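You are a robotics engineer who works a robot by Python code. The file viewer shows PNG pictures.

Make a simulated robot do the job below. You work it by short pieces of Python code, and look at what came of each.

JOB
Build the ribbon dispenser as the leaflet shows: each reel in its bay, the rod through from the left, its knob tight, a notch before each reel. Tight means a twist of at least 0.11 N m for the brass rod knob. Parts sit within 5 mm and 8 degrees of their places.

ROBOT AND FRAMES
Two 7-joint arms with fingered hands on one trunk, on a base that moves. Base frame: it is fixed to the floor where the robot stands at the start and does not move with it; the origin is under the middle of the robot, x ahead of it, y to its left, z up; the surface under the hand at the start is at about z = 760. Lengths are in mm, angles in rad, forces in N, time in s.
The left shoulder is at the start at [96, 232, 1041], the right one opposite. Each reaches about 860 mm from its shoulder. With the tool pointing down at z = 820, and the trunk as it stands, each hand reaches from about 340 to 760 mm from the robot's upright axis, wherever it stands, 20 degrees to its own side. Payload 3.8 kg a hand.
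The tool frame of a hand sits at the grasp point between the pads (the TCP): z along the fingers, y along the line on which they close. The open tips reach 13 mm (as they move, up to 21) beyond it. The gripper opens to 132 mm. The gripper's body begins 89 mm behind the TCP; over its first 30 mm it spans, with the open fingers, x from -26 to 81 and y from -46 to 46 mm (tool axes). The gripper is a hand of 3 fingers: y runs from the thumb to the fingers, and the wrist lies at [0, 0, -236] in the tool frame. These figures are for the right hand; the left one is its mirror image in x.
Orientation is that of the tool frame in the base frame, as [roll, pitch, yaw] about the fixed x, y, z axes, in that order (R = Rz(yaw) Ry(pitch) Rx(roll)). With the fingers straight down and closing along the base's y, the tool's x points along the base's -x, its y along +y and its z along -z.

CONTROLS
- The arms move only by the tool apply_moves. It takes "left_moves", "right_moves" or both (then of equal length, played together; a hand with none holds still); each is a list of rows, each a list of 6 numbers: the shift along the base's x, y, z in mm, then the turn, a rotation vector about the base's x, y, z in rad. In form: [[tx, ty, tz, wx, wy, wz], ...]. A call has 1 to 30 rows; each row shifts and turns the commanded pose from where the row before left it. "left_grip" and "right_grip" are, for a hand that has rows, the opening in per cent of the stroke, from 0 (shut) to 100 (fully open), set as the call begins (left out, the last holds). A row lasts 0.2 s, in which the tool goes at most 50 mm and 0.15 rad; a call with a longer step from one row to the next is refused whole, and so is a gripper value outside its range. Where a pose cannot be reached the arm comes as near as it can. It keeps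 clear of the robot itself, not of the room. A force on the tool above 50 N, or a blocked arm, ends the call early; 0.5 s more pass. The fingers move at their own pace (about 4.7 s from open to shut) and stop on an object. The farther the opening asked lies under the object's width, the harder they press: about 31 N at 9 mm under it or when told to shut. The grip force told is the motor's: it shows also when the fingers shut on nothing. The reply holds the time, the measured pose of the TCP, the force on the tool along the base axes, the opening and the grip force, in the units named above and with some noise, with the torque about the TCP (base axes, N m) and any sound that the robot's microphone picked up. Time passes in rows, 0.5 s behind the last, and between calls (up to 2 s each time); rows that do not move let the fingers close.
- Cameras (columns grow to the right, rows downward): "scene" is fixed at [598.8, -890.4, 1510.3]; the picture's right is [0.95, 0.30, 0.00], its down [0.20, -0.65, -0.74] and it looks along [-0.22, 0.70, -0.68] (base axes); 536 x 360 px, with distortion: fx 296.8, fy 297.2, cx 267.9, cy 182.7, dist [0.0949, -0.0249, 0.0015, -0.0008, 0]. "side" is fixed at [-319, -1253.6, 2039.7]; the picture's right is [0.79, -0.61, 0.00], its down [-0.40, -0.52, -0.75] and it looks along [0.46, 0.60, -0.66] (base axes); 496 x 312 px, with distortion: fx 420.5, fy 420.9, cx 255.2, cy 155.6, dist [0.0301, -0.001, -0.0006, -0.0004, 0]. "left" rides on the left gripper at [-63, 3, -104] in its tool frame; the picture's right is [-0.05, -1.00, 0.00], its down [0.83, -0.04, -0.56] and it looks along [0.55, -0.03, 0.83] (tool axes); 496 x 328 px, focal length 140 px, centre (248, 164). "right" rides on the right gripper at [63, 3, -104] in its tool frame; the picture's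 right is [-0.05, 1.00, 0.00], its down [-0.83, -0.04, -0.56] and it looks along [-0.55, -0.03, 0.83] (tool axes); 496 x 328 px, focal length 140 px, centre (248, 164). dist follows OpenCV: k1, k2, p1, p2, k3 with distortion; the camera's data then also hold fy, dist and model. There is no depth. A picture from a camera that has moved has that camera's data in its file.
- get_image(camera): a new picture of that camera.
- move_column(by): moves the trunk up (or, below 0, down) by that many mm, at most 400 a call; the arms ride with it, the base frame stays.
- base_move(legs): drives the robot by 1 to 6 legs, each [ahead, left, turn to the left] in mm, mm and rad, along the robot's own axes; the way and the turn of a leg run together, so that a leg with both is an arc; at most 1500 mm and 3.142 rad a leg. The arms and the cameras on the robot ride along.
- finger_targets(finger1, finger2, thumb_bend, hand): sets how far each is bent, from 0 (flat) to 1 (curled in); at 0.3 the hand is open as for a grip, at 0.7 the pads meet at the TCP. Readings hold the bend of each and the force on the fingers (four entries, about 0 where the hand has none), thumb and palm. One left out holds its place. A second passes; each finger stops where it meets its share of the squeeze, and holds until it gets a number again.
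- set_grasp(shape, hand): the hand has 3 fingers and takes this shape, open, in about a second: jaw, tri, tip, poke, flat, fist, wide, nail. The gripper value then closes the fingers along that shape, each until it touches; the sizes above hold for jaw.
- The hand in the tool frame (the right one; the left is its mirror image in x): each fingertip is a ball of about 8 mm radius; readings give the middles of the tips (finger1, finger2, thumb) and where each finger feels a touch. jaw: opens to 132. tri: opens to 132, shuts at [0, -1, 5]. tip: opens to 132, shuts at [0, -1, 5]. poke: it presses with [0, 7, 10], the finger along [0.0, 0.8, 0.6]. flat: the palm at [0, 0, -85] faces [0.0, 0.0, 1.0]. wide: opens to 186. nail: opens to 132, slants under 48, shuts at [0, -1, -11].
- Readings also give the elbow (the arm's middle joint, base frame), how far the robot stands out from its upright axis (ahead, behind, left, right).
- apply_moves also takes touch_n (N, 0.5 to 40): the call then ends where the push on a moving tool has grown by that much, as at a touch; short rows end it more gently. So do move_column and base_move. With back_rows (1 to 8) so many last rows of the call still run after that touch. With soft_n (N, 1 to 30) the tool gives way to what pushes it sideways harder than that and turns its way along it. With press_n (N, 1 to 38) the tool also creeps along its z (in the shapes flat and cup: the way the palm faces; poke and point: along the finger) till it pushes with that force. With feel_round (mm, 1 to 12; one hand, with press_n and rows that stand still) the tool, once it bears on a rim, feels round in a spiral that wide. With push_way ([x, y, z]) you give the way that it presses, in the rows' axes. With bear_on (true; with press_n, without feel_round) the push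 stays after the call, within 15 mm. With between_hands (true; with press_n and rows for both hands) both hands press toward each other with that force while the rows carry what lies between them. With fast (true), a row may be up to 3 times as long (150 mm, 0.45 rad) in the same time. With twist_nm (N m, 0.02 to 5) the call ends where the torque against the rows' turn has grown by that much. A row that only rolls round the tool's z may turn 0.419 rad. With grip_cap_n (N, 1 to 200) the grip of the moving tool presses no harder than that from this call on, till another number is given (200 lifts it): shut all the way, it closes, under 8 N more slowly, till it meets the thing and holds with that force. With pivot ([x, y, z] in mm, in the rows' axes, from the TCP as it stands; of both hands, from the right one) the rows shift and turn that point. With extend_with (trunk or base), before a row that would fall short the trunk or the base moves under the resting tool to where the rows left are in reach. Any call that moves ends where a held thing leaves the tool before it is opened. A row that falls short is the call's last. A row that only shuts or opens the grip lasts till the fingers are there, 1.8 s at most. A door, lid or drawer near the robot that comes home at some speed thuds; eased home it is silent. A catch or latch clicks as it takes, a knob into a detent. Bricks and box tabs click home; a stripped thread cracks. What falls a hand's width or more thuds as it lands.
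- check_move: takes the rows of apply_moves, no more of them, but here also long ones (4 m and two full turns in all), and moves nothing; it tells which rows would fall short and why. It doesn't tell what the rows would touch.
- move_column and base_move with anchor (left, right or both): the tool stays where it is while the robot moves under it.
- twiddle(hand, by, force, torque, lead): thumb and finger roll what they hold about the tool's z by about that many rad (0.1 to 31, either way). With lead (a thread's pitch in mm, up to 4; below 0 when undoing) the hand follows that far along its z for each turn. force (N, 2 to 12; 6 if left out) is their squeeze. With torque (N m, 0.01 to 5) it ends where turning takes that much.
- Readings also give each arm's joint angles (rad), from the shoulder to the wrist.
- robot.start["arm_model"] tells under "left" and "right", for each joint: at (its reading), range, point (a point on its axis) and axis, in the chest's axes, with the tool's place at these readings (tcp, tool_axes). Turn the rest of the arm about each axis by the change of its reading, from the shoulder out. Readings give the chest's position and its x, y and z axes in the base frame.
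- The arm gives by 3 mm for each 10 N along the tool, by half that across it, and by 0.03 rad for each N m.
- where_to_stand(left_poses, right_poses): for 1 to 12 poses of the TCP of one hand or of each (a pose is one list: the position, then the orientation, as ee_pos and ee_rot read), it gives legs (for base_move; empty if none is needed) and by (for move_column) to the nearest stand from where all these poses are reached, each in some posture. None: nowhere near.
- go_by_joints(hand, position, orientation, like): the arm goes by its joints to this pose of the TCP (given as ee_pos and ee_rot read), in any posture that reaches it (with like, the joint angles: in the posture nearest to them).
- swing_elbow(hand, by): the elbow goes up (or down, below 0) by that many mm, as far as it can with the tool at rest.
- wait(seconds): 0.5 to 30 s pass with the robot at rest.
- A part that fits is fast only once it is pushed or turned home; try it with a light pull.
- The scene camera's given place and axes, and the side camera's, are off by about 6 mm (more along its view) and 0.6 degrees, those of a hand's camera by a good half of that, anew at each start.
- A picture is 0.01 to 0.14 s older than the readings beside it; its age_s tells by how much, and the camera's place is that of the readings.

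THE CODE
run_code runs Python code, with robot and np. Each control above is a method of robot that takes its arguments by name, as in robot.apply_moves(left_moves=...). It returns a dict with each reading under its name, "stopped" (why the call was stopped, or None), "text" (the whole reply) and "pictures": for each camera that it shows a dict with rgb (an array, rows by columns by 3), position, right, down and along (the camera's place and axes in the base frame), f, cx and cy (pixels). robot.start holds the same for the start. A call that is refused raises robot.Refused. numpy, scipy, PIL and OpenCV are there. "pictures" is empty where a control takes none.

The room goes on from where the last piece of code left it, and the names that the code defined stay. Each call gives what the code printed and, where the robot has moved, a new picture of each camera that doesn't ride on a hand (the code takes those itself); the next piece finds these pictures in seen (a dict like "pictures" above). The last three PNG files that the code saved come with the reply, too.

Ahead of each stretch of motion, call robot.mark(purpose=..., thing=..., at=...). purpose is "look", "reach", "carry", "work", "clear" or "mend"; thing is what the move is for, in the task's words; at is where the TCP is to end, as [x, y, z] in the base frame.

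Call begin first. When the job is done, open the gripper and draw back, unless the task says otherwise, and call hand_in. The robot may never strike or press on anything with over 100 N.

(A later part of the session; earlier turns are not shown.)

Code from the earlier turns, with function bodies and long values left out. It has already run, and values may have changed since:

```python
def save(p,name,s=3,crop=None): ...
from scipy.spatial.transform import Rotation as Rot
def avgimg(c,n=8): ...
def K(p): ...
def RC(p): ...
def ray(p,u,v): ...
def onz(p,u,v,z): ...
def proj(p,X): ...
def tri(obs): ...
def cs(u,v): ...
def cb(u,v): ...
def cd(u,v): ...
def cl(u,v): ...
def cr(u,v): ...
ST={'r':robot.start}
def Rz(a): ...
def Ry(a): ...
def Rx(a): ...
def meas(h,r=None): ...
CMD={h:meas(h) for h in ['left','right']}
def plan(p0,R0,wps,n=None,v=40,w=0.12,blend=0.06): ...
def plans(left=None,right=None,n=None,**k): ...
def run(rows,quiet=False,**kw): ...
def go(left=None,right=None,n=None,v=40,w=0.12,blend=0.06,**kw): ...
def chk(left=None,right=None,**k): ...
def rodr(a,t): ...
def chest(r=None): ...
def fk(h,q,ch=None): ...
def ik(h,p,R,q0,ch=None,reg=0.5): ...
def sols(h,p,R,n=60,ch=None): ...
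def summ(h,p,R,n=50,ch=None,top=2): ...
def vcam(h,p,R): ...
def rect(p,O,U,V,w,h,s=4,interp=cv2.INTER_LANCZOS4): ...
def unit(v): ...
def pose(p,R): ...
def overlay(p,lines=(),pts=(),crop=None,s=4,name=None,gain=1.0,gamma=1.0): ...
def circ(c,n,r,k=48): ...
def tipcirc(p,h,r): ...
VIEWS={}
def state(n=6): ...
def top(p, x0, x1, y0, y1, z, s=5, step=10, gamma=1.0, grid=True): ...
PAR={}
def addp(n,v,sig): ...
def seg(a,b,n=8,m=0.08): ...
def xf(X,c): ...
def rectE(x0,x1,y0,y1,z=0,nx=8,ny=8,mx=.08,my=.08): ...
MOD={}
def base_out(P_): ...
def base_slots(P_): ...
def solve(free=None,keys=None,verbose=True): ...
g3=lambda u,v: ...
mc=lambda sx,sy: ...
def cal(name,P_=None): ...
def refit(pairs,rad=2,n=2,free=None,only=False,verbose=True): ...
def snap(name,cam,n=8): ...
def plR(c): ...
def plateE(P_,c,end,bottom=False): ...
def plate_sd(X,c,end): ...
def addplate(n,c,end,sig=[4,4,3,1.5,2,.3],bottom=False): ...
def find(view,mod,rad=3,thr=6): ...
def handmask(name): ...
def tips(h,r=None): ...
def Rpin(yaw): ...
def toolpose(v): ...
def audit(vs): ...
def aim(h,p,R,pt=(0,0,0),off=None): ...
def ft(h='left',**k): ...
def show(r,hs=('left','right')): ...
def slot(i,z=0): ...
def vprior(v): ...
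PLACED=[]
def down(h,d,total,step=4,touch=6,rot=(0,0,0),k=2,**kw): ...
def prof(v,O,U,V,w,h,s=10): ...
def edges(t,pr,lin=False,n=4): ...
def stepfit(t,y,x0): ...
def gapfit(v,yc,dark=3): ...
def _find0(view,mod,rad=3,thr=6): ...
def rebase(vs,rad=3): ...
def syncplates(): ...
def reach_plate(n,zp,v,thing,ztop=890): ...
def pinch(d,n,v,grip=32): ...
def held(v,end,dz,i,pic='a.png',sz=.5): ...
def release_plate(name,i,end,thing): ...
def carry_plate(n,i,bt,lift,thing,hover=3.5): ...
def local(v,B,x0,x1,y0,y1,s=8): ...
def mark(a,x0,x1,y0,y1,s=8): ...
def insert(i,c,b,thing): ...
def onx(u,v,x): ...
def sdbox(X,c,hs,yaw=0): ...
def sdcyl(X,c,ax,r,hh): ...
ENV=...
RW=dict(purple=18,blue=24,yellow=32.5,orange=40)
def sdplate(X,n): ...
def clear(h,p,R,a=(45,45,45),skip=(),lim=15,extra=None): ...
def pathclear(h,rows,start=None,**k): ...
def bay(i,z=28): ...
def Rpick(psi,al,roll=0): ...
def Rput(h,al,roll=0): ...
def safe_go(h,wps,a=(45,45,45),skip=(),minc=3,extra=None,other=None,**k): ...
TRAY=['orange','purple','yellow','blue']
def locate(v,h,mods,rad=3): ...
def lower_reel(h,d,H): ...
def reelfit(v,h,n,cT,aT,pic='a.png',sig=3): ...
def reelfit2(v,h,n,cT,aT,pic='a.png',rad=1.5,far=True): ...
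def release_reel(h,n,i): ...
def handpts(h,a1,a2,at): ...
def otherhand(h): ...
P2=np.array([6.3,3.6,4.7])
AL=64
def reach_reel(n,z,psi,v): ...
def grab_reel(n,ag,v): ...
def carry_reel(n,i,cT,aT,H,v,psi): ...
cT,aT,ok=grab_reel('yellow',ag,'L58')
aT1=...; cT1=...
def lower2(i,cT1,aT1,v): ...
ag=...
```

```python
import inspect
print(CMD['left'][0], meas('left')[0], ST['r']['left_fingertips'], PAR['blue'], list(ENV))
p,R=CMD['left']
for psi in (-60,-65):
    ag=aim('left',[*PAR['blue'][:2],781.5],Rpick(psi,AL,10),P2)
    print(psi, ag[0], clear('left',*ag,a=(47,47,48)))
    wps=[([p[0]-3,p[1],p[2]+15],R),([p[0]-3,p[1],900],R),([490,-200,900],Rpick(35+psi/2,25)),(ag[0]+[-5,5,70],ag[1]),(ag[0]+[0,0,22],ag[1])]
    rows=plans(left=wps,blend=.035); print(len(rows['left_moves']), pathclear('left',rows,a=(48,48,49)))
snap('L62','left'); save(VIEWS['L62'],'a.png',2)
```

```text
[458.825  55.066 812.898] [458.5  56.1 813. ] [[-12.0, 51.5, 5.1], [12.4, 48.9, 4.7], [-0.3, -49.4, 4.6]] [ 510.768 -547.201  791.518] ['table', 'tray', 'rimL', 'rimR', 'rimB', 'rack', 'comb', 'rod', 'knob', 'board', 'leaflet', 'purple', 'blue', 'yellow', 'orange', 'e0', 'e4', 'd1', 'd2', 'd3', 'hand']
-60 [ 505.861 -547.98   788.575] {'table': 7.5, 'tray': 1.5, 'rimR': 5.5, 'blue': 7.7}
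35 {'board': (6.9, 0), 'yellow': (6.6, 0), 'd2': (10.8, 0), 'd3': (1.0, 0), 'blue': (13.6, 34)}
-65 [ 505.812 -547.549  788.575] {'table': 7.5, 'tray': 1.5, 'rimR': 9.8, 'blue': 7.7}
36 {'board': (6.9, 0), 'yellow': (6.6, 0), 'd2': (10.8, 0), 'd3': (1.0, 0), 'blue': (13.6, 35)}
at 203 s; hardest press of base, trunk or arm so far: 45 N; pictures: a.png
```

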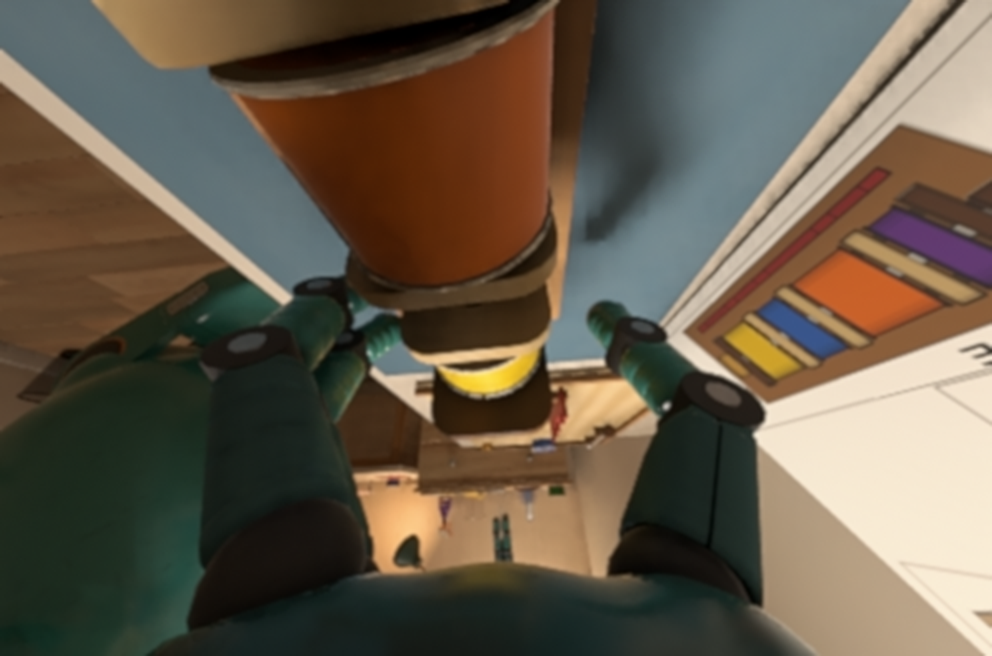

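```python
p,R=CMD['left']; psi=-63
ag=aim('left',[*PAR['blue'][:2],781.5],Rpick(psi,AL,10),P2)
wps=[([p[0]-3,p[1],p[2]+15],R),([p[0]-3,p[1],900],R),([490,-200,900],Rpick(35+psi/2,25)),(ag[0]+[-5,5,70],ag[1]),(ag[0]+[0,0,22],ag[1])]
rows=plans(left=wps,blend=.035,n=30); A=np.array(rows['left_moves']); mx=(np.linalg.norm(A[:,:3],axis=1).max(),np.linalg.norm(A[:,3:],axis=1).max()); print(mx)
kw=dict(n=30) if mx[0]<49.9 and mx[1]<.1499 else {}
robot.mark(purpose='reach',thing='blue reel',at=ag[0].round().tolist())
r=safe_go('left',wps,a=(48,48,49),blend=.035,minc=0.3,left_grip=60,**kw)
if r:
    locate('L63','left',TRAY+['mat']); overlay(cal('L63'),sum([MOD[m](PAR) for m in TRAY],[]),s=3,name='a.png')
```

```text
(np.float64(33.93086587045141), np.float64(0.14163624107034034))
rows 30 clear {'board': (7.4, 0), 'yellow': (6.6, 0), 'd2': (11.0, 0), 'd3': (1.0, 0), 'blue': (13.6, 29)}
['every row is in reach']
t 208.9 stopped: None
  left [506.8, -545.3, 812.1] [2.797, 1.089, 1.657] F [-0.5, 0.3, -0.2] T [-0.01, 0.0, 0.02] w 78.5 g 0.1 ff [0.1, 0.0, 0.0, 0.1, 0.1, 0.0] cmd [505.8, -547.7, 810.6]
L63/blue:36:0.10
tool [ 506.093 -547.193  812.775] fit-read [-0.707 -1.893  0.675] fit-cmd [0.266 0.529 2.2  ] [-0.118 -0.077 -0.011]
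at 209 s; hardest press of base, trunk or arm so far: 45 N; pictures: scene, side, a.png
```

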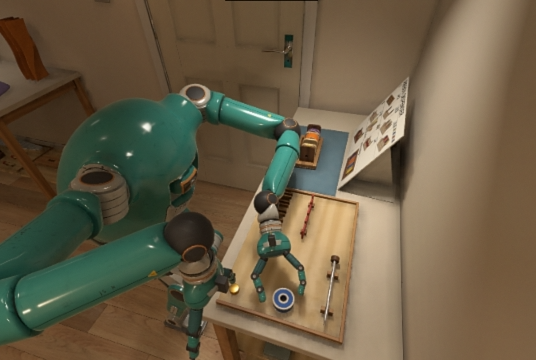

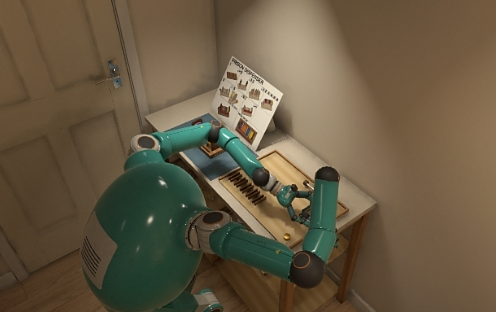

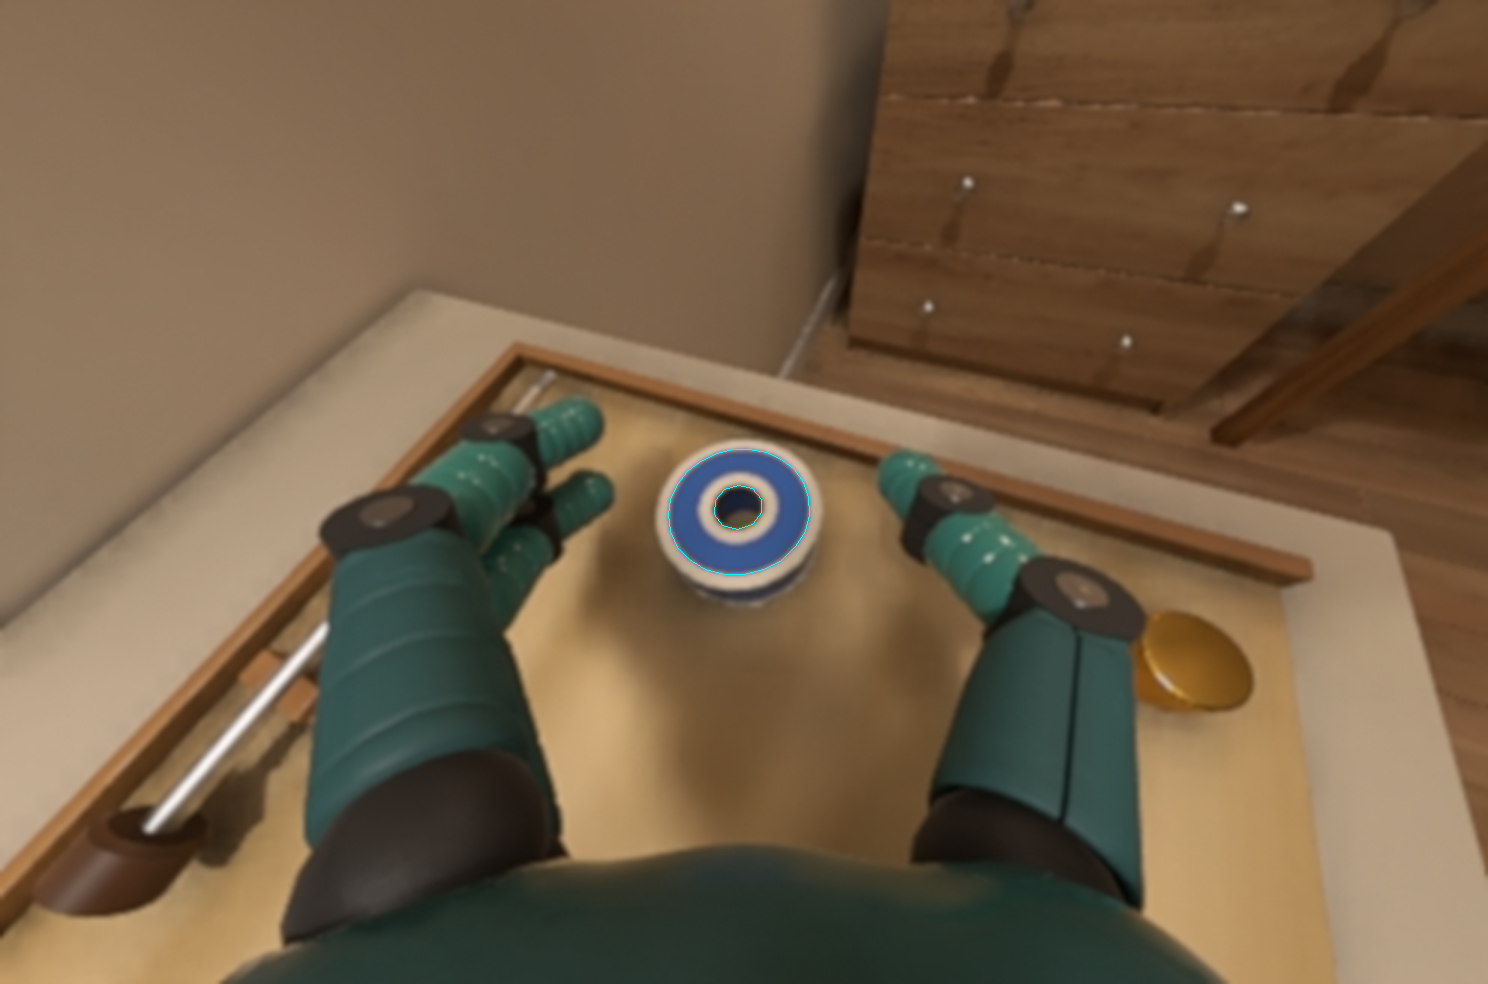

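```python
cT,aT,ok=grab_reel('blue',ag,'L64'); print(cT,aT,ok); save(VIEWS['L64'],'b.png',2)
```

```text
t 211.6 stopped: None
  left [505.5, -546.8, 786.4] [2.798, 1.086, 1.649] F [0.4, -0.8, -0.1] T [0.0, -0.01, 0.02] w 42.2 g 16.6 ff [4.0, 14.6, 0.0, 0.0, 15.2, 0.0] cmd [505.8, -547.7, 788.6]
  > left_mean force: [0.01, 0.12, 0.04]
  > left_touch: [[-7.5, 11.4, 9.8], [10.6, 33.8, 6.3], [0.7, -21.8, 3.0]]
  > right_mean force: [0.06, 0.19, -0.01]
[[-11.3, 12.9, 0.7], [12.0, 38.1, 6.4], [0.1, -27.8, 3.1]] [[ 518.001 -547.831  798.116]
 [ 542.505 -532.248  778.956]
 [ 481.291 -559.552  780.587]]
t 212.6 stopped: None
  left [505.6, -546.7, 786.3] [2.798, 1.086, 1.651] F [0.3, 0.0, 0.4] T [0.03, -0.01, -0.03] w 65.5 g 11.6 ff [0.0, 11.8, 0.1, 0.1, 11.8, 0.1] cmd [505.8, -547.7, 788.6]
  > left_mean force: [-0.04, -0.14, 0.06]
  > left_touch: [-, [10.3, 33.0, 6.3], [0.3, -22.0, 3.2]]
  > right_mean force: [0.12, -0.27, -0.23]
[[-12.2, 50.5, 1.6], [12.0, 38.1, 6.4], [0.1, -27.8, 3.1]] [0.44, 0.52, 0.57]
TL64/rL64:54:0.20
rL64 [6.59, 5.05, 5.0, 0.01, -0.03] +- [0.32, 0.16, 0.7, 0.01, 0.01]
shift [-0.237  1.662 -0.497] axial 0.6889441330317257
[6.585 5.045 5.004] [-0.876  0.184 -0.446] True
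at 213 s; hardest press of base, trunk or arm so far: 45 N; pictures: scene, side, a.png, b.png
```

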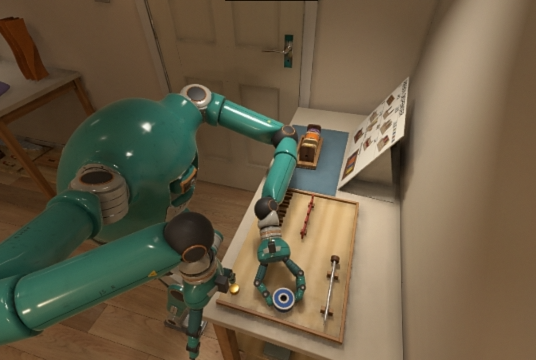

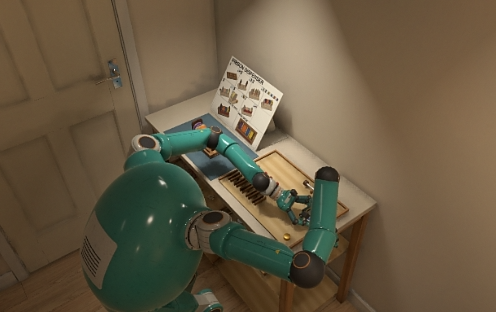

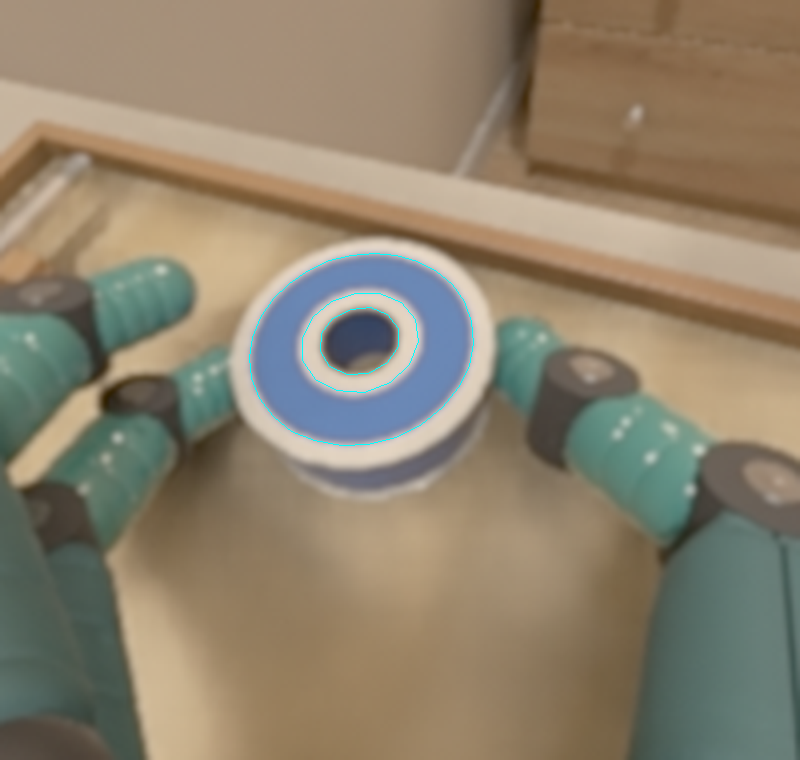

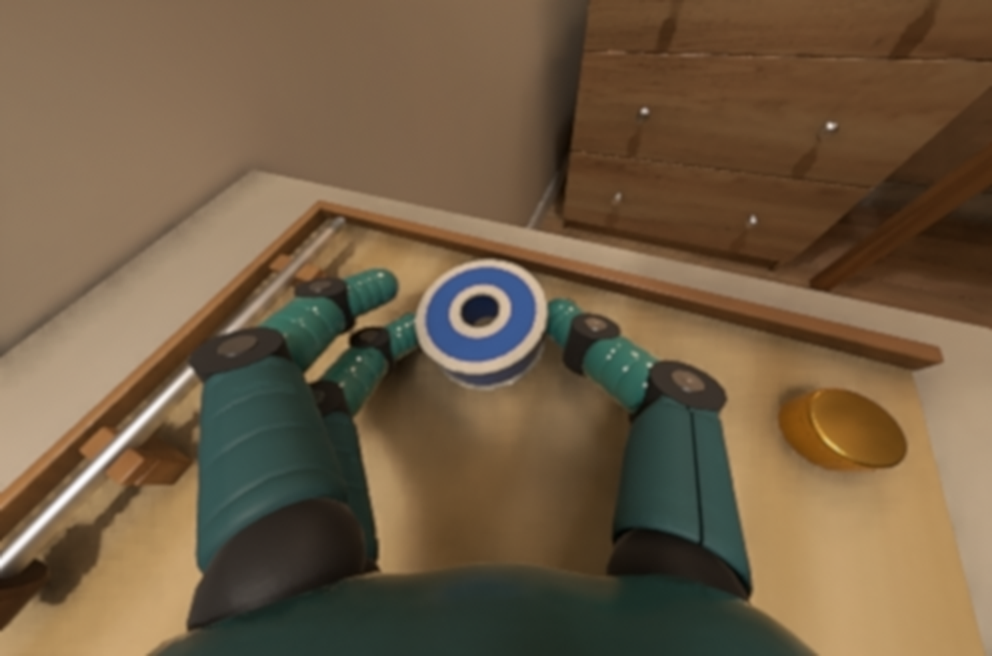

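```python
res=carry_reel('blue',2,cT,aT,62,'L65',psi); print(res)
```

```text
rows 38 clear {'rimR': (13.0, 0), 'yellow': (9.2, 37), 'd2': (7.9, 37), 'd3': (8.1, 37), 'orange': (8.8, 37)}
['every row is in reach']
t 220.9 stopped: None
  left [455.2, 92.3, 874.8] [-3.06, -0.441, -1.732] F [-0.6, -1.3, 0.2] T [0.0, 0.01, -0.02] w 67.2 g 11.9 ff [0.0, 11.8, 0.0, 0.0, 11.7, 0.0] cmd [455.6, 91.9, 875.3]
  > left_touch: [-, [10.0, 33.3, 5.6], [0.7, -22.0, 2.3]]
L65/base:40:0.10 L65/mat:27:0.08 L65/e0:9:0.20 L65/e4:31:0.79 L65/d1:49:0.23 L65/d2:49:0.26 L65/d3:36:0.81
tool [455.523  91.013 875.173] fit-read [ 0.323 -1.287  0.373] fit-cmd [-0.065 -0.881 -0.154] [0.229 0.013 0.066]
TL65/rL65:79:0.20
rL65 [6.79, 5.1, 5.55, -0.0, -0.0] +- [0.2, 0.11, 0.36, 0.01, 0.01]
shift [ 0.204 -0.017  0.545] axial -0.4244747573767353
centre [449.552  83.194 872.697] axis [-0.062  0.998  0.01 ] bay [450.973  84.319 811.387]
(array([6.789, 5.101, 5.55 ]), array([-0.876,  0.187, -0.444]))
at 221 s; hardest press of base, trunk or arm so far: 45 N; pictures: scene, side, b.png, c.png
```

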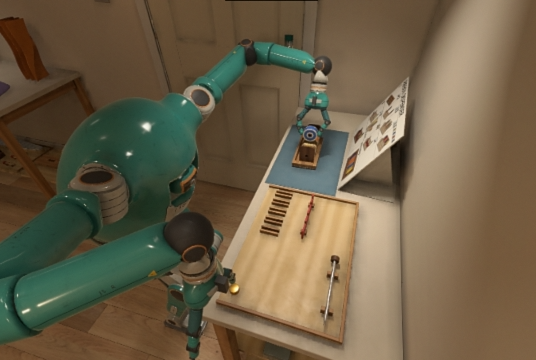

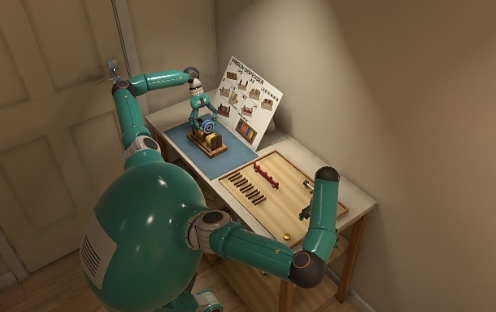

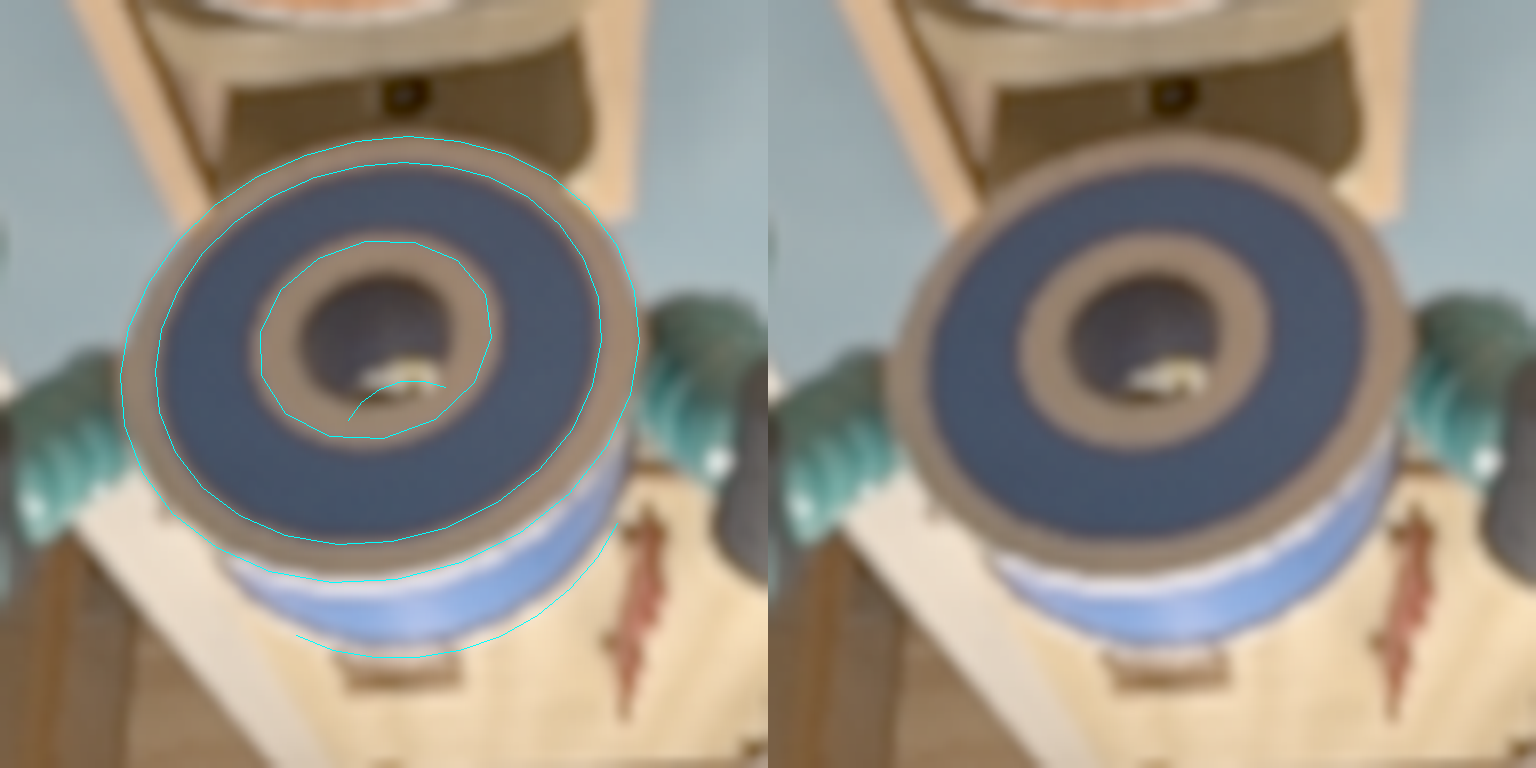

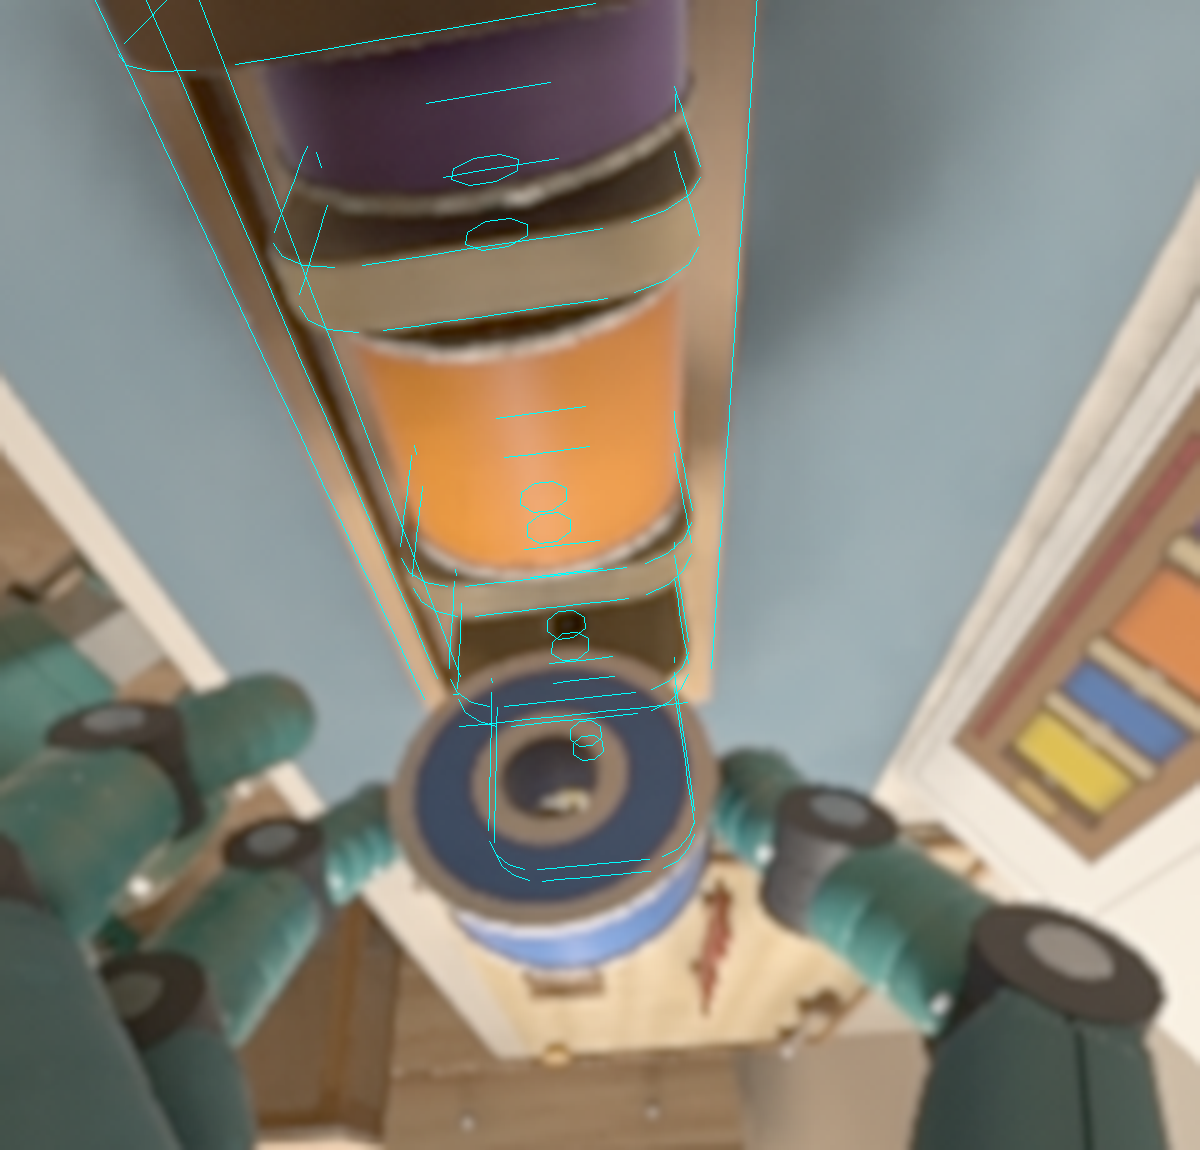

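```python
cT1,aT1=res; ok=lower2(2,cT1,aT1,'L66'); print(ok); save(VIEWS['L66'],'a.png',2)
```

```text
t 225.4 stopped: stopped in row 19 (left hand): the force on the tool changed by as much as was asked; the commanded pose now lies on the row's line, as far along as the tool got
  left [458.2, 92.8, 813.8] [-3.063, -0.453, -1.757] F [0.5, -0.1, -0.7] T [-0.02, 0.02, -0.01] w 66.9 g 11.4 ff [0.1, 12.1, 0.1, 0.0, 12.1, 0.1] cmd [458.2, 92.8, 813.8]
  > left_touch: [-, [9.9, 31.9, 6.0], [1.3, -21.8, 3.2]]
centre [452.02   85.11  811.437]
True
at 225 s; hardest press of base, trunk or arm so far: 45 N; pictures: scene, side, a.png
```

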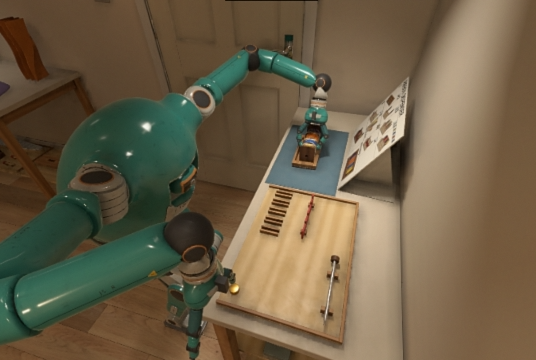

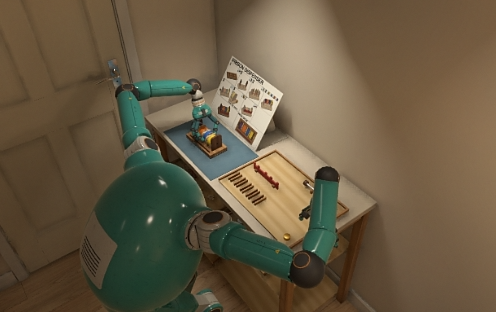

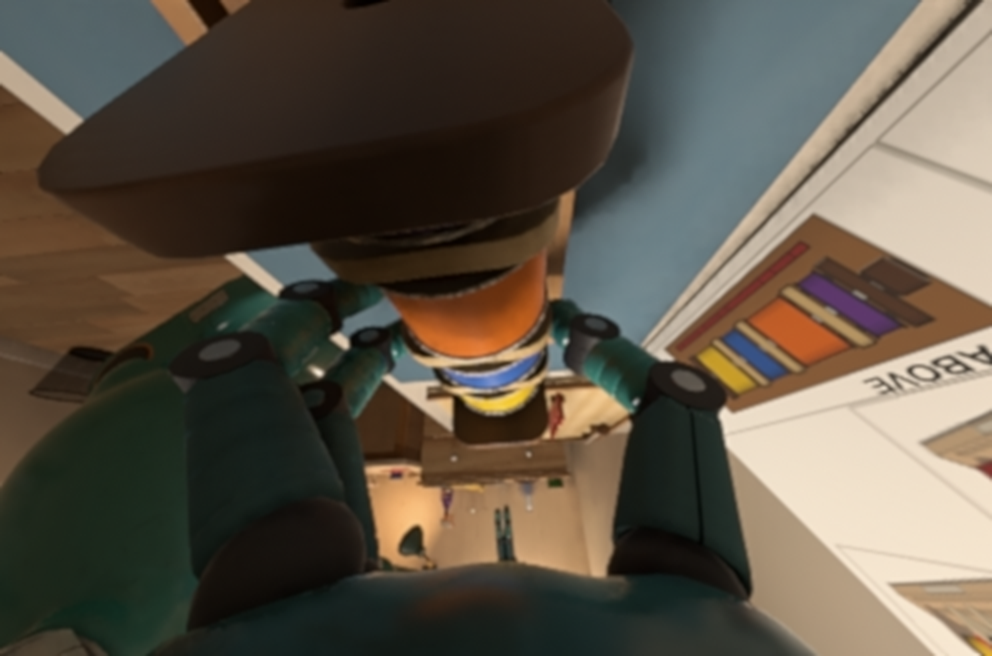

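```python
release_reel('left','blue',2); show(ST['r'],['left']); print(ST['r']['left_fingertips'])
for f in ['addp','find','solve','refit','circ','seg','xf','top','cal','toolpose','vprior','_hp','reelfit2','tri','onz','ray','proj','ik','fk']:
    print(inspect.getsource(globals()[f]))
```

```text
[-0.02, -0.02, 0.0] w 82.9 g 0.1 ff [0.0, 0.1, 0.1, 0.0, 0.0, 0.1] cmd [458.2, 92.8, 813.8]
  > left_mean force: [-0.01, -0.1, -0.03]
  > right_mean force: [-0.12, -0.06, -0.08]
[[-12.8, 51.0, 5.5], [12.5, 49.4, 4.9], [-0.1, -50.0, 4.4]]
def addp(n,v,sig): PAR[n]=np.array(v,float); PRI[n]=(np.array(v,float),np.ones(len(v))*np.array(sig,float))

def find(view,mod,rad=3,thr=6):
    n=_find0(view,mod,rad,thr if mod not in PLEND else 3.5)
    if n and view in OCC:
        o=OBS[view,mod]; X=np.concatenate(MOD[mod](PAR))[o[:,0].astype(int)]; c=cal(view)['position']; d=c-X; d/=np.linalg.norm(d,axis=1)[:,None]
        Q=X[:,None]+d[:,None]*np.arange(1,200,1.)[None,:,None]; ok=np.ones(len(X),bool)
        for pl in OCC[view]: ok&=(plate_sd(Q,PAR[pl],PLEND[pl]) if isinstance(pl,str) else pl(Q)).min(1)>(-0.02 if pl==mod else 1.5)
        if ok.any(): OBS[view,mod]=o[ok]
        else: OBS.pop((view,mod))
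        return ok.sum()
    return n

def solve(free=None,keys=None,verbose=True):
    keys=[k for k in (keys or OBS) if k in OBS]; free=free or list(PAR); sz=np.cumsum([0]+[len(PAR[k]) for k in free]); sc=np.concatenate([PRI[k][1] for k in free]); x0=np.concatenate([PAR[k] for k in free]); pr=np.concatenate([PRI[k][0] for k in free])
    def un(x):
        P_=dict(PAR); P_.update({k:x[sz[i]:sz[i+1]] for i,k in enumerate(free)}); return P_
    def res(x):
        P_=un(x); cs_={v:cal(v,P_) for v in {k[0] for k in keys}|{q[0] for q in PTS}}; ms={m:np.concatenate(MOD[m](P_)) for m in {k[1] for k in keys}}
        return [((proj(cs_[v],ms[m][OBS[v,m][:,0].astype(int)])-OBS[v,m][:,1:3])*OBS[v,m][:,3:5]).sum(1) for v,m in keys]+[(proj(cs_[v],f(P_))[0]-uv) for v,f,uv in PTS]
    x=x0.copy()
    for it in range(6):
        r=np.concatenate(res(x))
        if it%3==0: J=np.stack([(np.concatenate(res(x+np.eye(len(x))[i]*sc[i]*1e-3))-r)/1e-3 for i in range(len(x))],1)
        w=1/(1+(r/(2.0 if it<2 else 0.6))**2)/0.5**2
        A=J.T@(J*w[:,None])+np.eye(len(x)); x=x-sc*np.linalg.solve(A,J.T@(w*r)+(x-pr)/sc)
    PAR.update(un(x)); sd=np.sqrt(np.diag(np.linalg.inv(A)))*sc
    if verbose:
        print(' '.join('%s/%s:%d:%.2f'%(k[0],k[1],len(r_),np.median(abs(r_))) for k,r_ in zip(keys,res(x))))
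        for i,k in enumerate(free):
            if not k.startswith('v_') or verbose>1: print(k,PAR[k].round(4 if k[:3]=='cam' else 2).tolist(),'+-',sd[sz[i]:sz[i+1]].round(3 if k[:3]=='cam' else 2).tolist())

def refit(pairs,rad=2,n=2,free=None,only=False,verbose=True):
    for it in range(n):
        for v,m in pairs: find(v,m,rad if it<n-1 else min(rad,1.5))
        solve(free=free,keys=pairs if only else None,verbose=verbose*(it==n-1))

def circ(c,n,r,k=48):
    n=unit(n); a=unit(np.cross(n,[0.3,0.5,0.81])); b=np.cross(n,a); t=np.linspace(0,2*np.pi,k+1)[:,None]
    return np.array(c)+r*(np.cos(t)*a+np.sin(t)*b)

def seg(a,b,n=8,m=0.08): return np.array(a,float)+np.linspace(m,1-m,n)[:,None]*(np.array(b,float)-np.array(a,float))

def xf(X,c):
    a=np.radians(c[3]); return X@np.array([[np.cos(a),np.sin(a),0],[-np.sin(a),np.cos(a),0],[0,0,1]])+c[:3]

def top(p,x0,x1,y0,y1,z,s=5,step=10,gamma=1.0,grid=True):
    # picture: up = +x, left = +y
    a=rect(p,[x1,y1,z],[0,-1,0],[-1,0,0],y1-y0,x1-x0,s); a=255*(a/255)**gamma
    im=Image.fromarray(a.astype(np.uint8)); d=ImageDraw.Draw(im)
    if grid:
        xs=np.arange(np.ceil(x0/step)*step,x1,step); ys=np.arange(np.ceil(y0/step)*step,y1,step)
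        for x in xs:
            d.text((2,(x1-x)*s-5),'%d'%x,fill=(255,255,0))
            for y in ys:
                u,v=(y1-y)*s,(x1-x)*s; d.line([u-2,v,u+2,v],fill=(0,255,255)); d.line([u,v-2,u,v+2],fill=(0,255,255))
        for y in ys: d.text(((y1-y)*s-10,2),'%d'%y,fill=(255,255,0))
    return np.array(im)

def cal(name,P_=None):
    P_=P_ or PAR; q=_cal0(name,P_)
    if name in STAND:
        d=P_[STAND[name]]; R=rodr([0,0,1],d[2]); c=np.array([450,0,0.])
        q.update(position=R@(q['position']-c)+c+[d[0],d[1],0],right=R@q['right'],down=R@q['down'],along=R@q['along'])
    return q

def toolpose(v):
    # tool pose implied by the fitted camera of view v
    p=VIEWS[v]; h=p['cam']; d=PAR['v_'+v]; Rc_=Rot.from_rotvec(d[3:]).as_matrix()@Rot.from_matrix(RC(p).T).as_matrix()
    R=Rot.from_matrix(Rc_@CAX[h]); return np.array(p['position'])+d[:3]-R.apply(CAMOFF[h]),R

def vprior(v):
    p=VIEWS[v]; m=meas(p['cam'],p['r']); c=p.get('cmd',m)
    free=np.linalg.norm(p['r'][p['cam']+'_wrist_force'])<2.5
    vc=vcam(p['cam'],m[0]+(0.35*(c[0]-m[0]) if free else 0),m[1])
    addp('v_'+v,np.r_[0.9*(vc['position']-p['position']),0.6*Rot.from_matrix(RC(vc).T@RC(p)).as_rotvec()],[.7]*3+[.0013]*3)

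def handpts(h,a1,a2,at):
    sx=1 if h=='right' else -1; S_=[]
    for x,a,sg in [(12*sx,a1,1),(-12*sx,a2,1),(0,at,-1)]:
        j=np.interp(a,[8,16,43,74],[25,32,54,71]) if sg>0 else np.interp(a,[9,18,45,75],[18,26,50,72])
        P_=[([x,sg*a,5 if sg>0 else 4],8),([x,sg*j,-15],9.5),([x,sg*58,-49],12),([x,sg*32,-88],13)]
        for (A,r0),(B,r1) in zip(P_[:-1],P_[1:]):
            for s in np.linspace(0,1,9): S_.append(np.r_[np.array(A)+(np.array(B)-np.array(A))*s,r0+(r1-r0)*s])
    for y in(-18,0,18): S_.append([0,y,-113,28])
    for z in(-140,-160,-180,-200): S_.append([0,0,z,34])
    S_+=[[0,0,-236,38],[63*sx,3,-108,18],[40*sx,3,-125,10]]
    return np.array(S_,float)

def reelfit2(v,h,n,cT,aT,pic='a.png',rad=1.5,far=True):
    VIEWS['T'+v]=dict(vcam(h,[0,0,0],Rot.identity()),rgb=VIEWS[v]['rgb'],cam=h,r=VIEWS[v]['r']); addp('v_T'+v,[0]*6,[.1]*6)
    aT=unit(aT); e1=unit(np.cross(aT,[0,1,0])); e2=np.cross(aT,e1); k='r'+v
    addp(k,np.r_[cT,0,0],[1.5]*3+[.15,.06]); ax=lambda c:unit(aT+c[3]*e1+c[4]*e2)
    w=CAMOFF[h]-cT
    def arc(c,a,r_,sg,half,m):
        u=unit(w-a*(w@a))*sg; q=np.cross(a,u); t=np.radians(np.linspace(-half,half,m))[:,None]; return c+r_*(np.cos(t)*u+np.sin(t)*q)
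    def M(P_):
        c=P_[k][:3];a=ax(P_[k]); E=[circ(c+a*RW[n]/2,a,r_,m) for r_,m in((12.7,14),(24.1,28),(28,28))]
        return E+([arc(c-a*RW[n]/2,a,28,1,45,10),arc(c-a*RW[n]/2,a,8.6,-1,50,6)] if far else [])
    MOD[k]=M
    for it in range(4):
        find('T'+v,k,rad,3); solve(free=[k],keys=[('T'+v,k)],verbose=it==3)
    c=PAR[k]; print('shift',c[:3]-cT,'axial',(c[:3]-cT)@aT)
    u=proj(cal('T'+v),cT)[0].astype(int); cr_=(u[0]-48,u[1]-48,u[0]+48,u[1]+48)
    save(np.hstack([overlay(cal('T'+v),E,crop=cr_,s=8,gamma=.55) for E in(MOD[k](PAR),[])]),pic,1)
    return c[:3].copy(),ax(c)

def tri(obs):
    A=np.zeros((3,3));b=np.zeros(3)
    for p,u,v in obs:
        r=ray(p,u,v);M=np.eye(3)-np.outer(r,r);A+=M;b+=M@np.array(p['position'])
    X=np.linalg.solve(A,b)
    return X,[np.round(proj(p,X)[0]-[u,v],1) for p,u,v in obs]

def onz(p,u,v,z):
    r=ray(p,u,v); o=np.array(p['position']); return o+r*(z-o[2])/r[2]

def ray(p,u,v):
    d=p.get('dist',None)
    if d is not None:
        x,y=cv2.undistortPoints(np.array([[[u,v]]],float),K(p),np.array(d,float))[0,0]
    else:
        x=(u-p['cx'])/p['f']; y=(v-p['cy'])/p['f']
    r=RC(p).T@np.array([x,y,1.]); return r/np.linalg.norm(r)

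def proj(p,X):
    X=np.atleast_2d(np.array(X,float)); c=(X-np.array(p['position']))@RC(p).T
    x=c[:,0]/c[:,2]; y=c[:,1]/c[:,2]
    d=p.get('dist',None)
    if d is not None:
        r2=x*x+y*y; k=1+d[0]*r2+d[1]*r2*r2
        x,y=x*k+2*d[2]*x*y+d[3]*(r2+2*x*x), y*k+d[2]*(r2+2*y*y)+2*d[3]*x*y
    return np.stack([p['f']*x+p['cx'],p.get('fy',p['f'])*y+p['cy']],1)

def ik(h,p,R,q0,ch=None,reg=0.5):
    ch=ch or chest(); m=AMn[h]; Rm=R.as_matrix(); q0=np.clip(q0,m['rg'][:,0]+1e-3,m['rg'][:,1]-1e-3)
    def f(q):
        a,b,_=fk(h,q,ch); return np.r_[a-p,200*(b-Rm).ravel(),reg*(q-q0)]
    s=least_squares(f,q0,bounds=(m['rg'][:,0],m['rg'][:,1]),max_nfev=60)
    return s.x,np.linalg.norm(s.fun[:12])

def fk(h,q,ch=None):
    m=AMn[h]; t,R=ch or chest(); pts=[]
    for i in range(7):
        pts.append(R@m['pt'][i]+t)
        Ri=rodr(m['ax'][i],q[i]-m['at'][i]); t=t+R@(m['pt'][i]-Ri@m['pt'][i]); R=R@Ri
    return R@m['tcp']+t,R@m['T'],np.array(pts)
at 227 s; hardest press of base, trunk or arm so far: 45 N; pictures: scene, side
```

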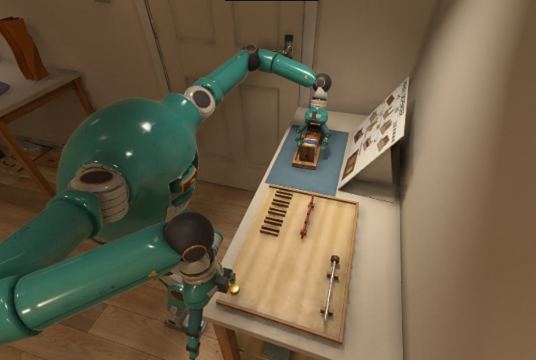

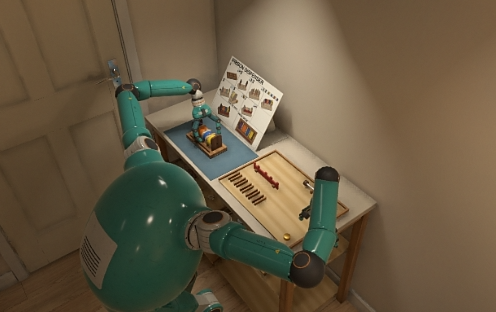

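```python
snap('L67','left'); snap('S67','scene',16)
vs=['L47','L52','L53','L57','L58','L59','L63','L64','R2','R4','S56']
vs=[v for v in vs if v in VIEWS]
for v in vs: print(v, cal(v)['position'].round())
ims=[top(cal(v),585,650,-595,-370,790,s=5) for v in vs]
save(np.vstack(ims[:4]),'a.png',1); save(np.vstack(ims[4:8]),'b.png',1); save(np.vstack(ims[8:]),'c.png',1)
```

```text
L47 [ 549. -224.  935.]
L52 [ 448. -401.  920.]
L53 [ 449. -402.  900.]
L57 [ 487. -448.  921.]
L58 [ 485. -450.  896.]
L59 [461. 160. 958.]
L63 [ 470. -492.  915.]
L64 [ 470. -492.  889.]
R2 [ 488. -206.  981.]
R4 [ 386. -498. 1015.]
S56 [ 596. -903. 1522.]
at 227 s; hardest press of base, trunk or arm so far: 45 N; pictures: a.png, b.png, c.png
```

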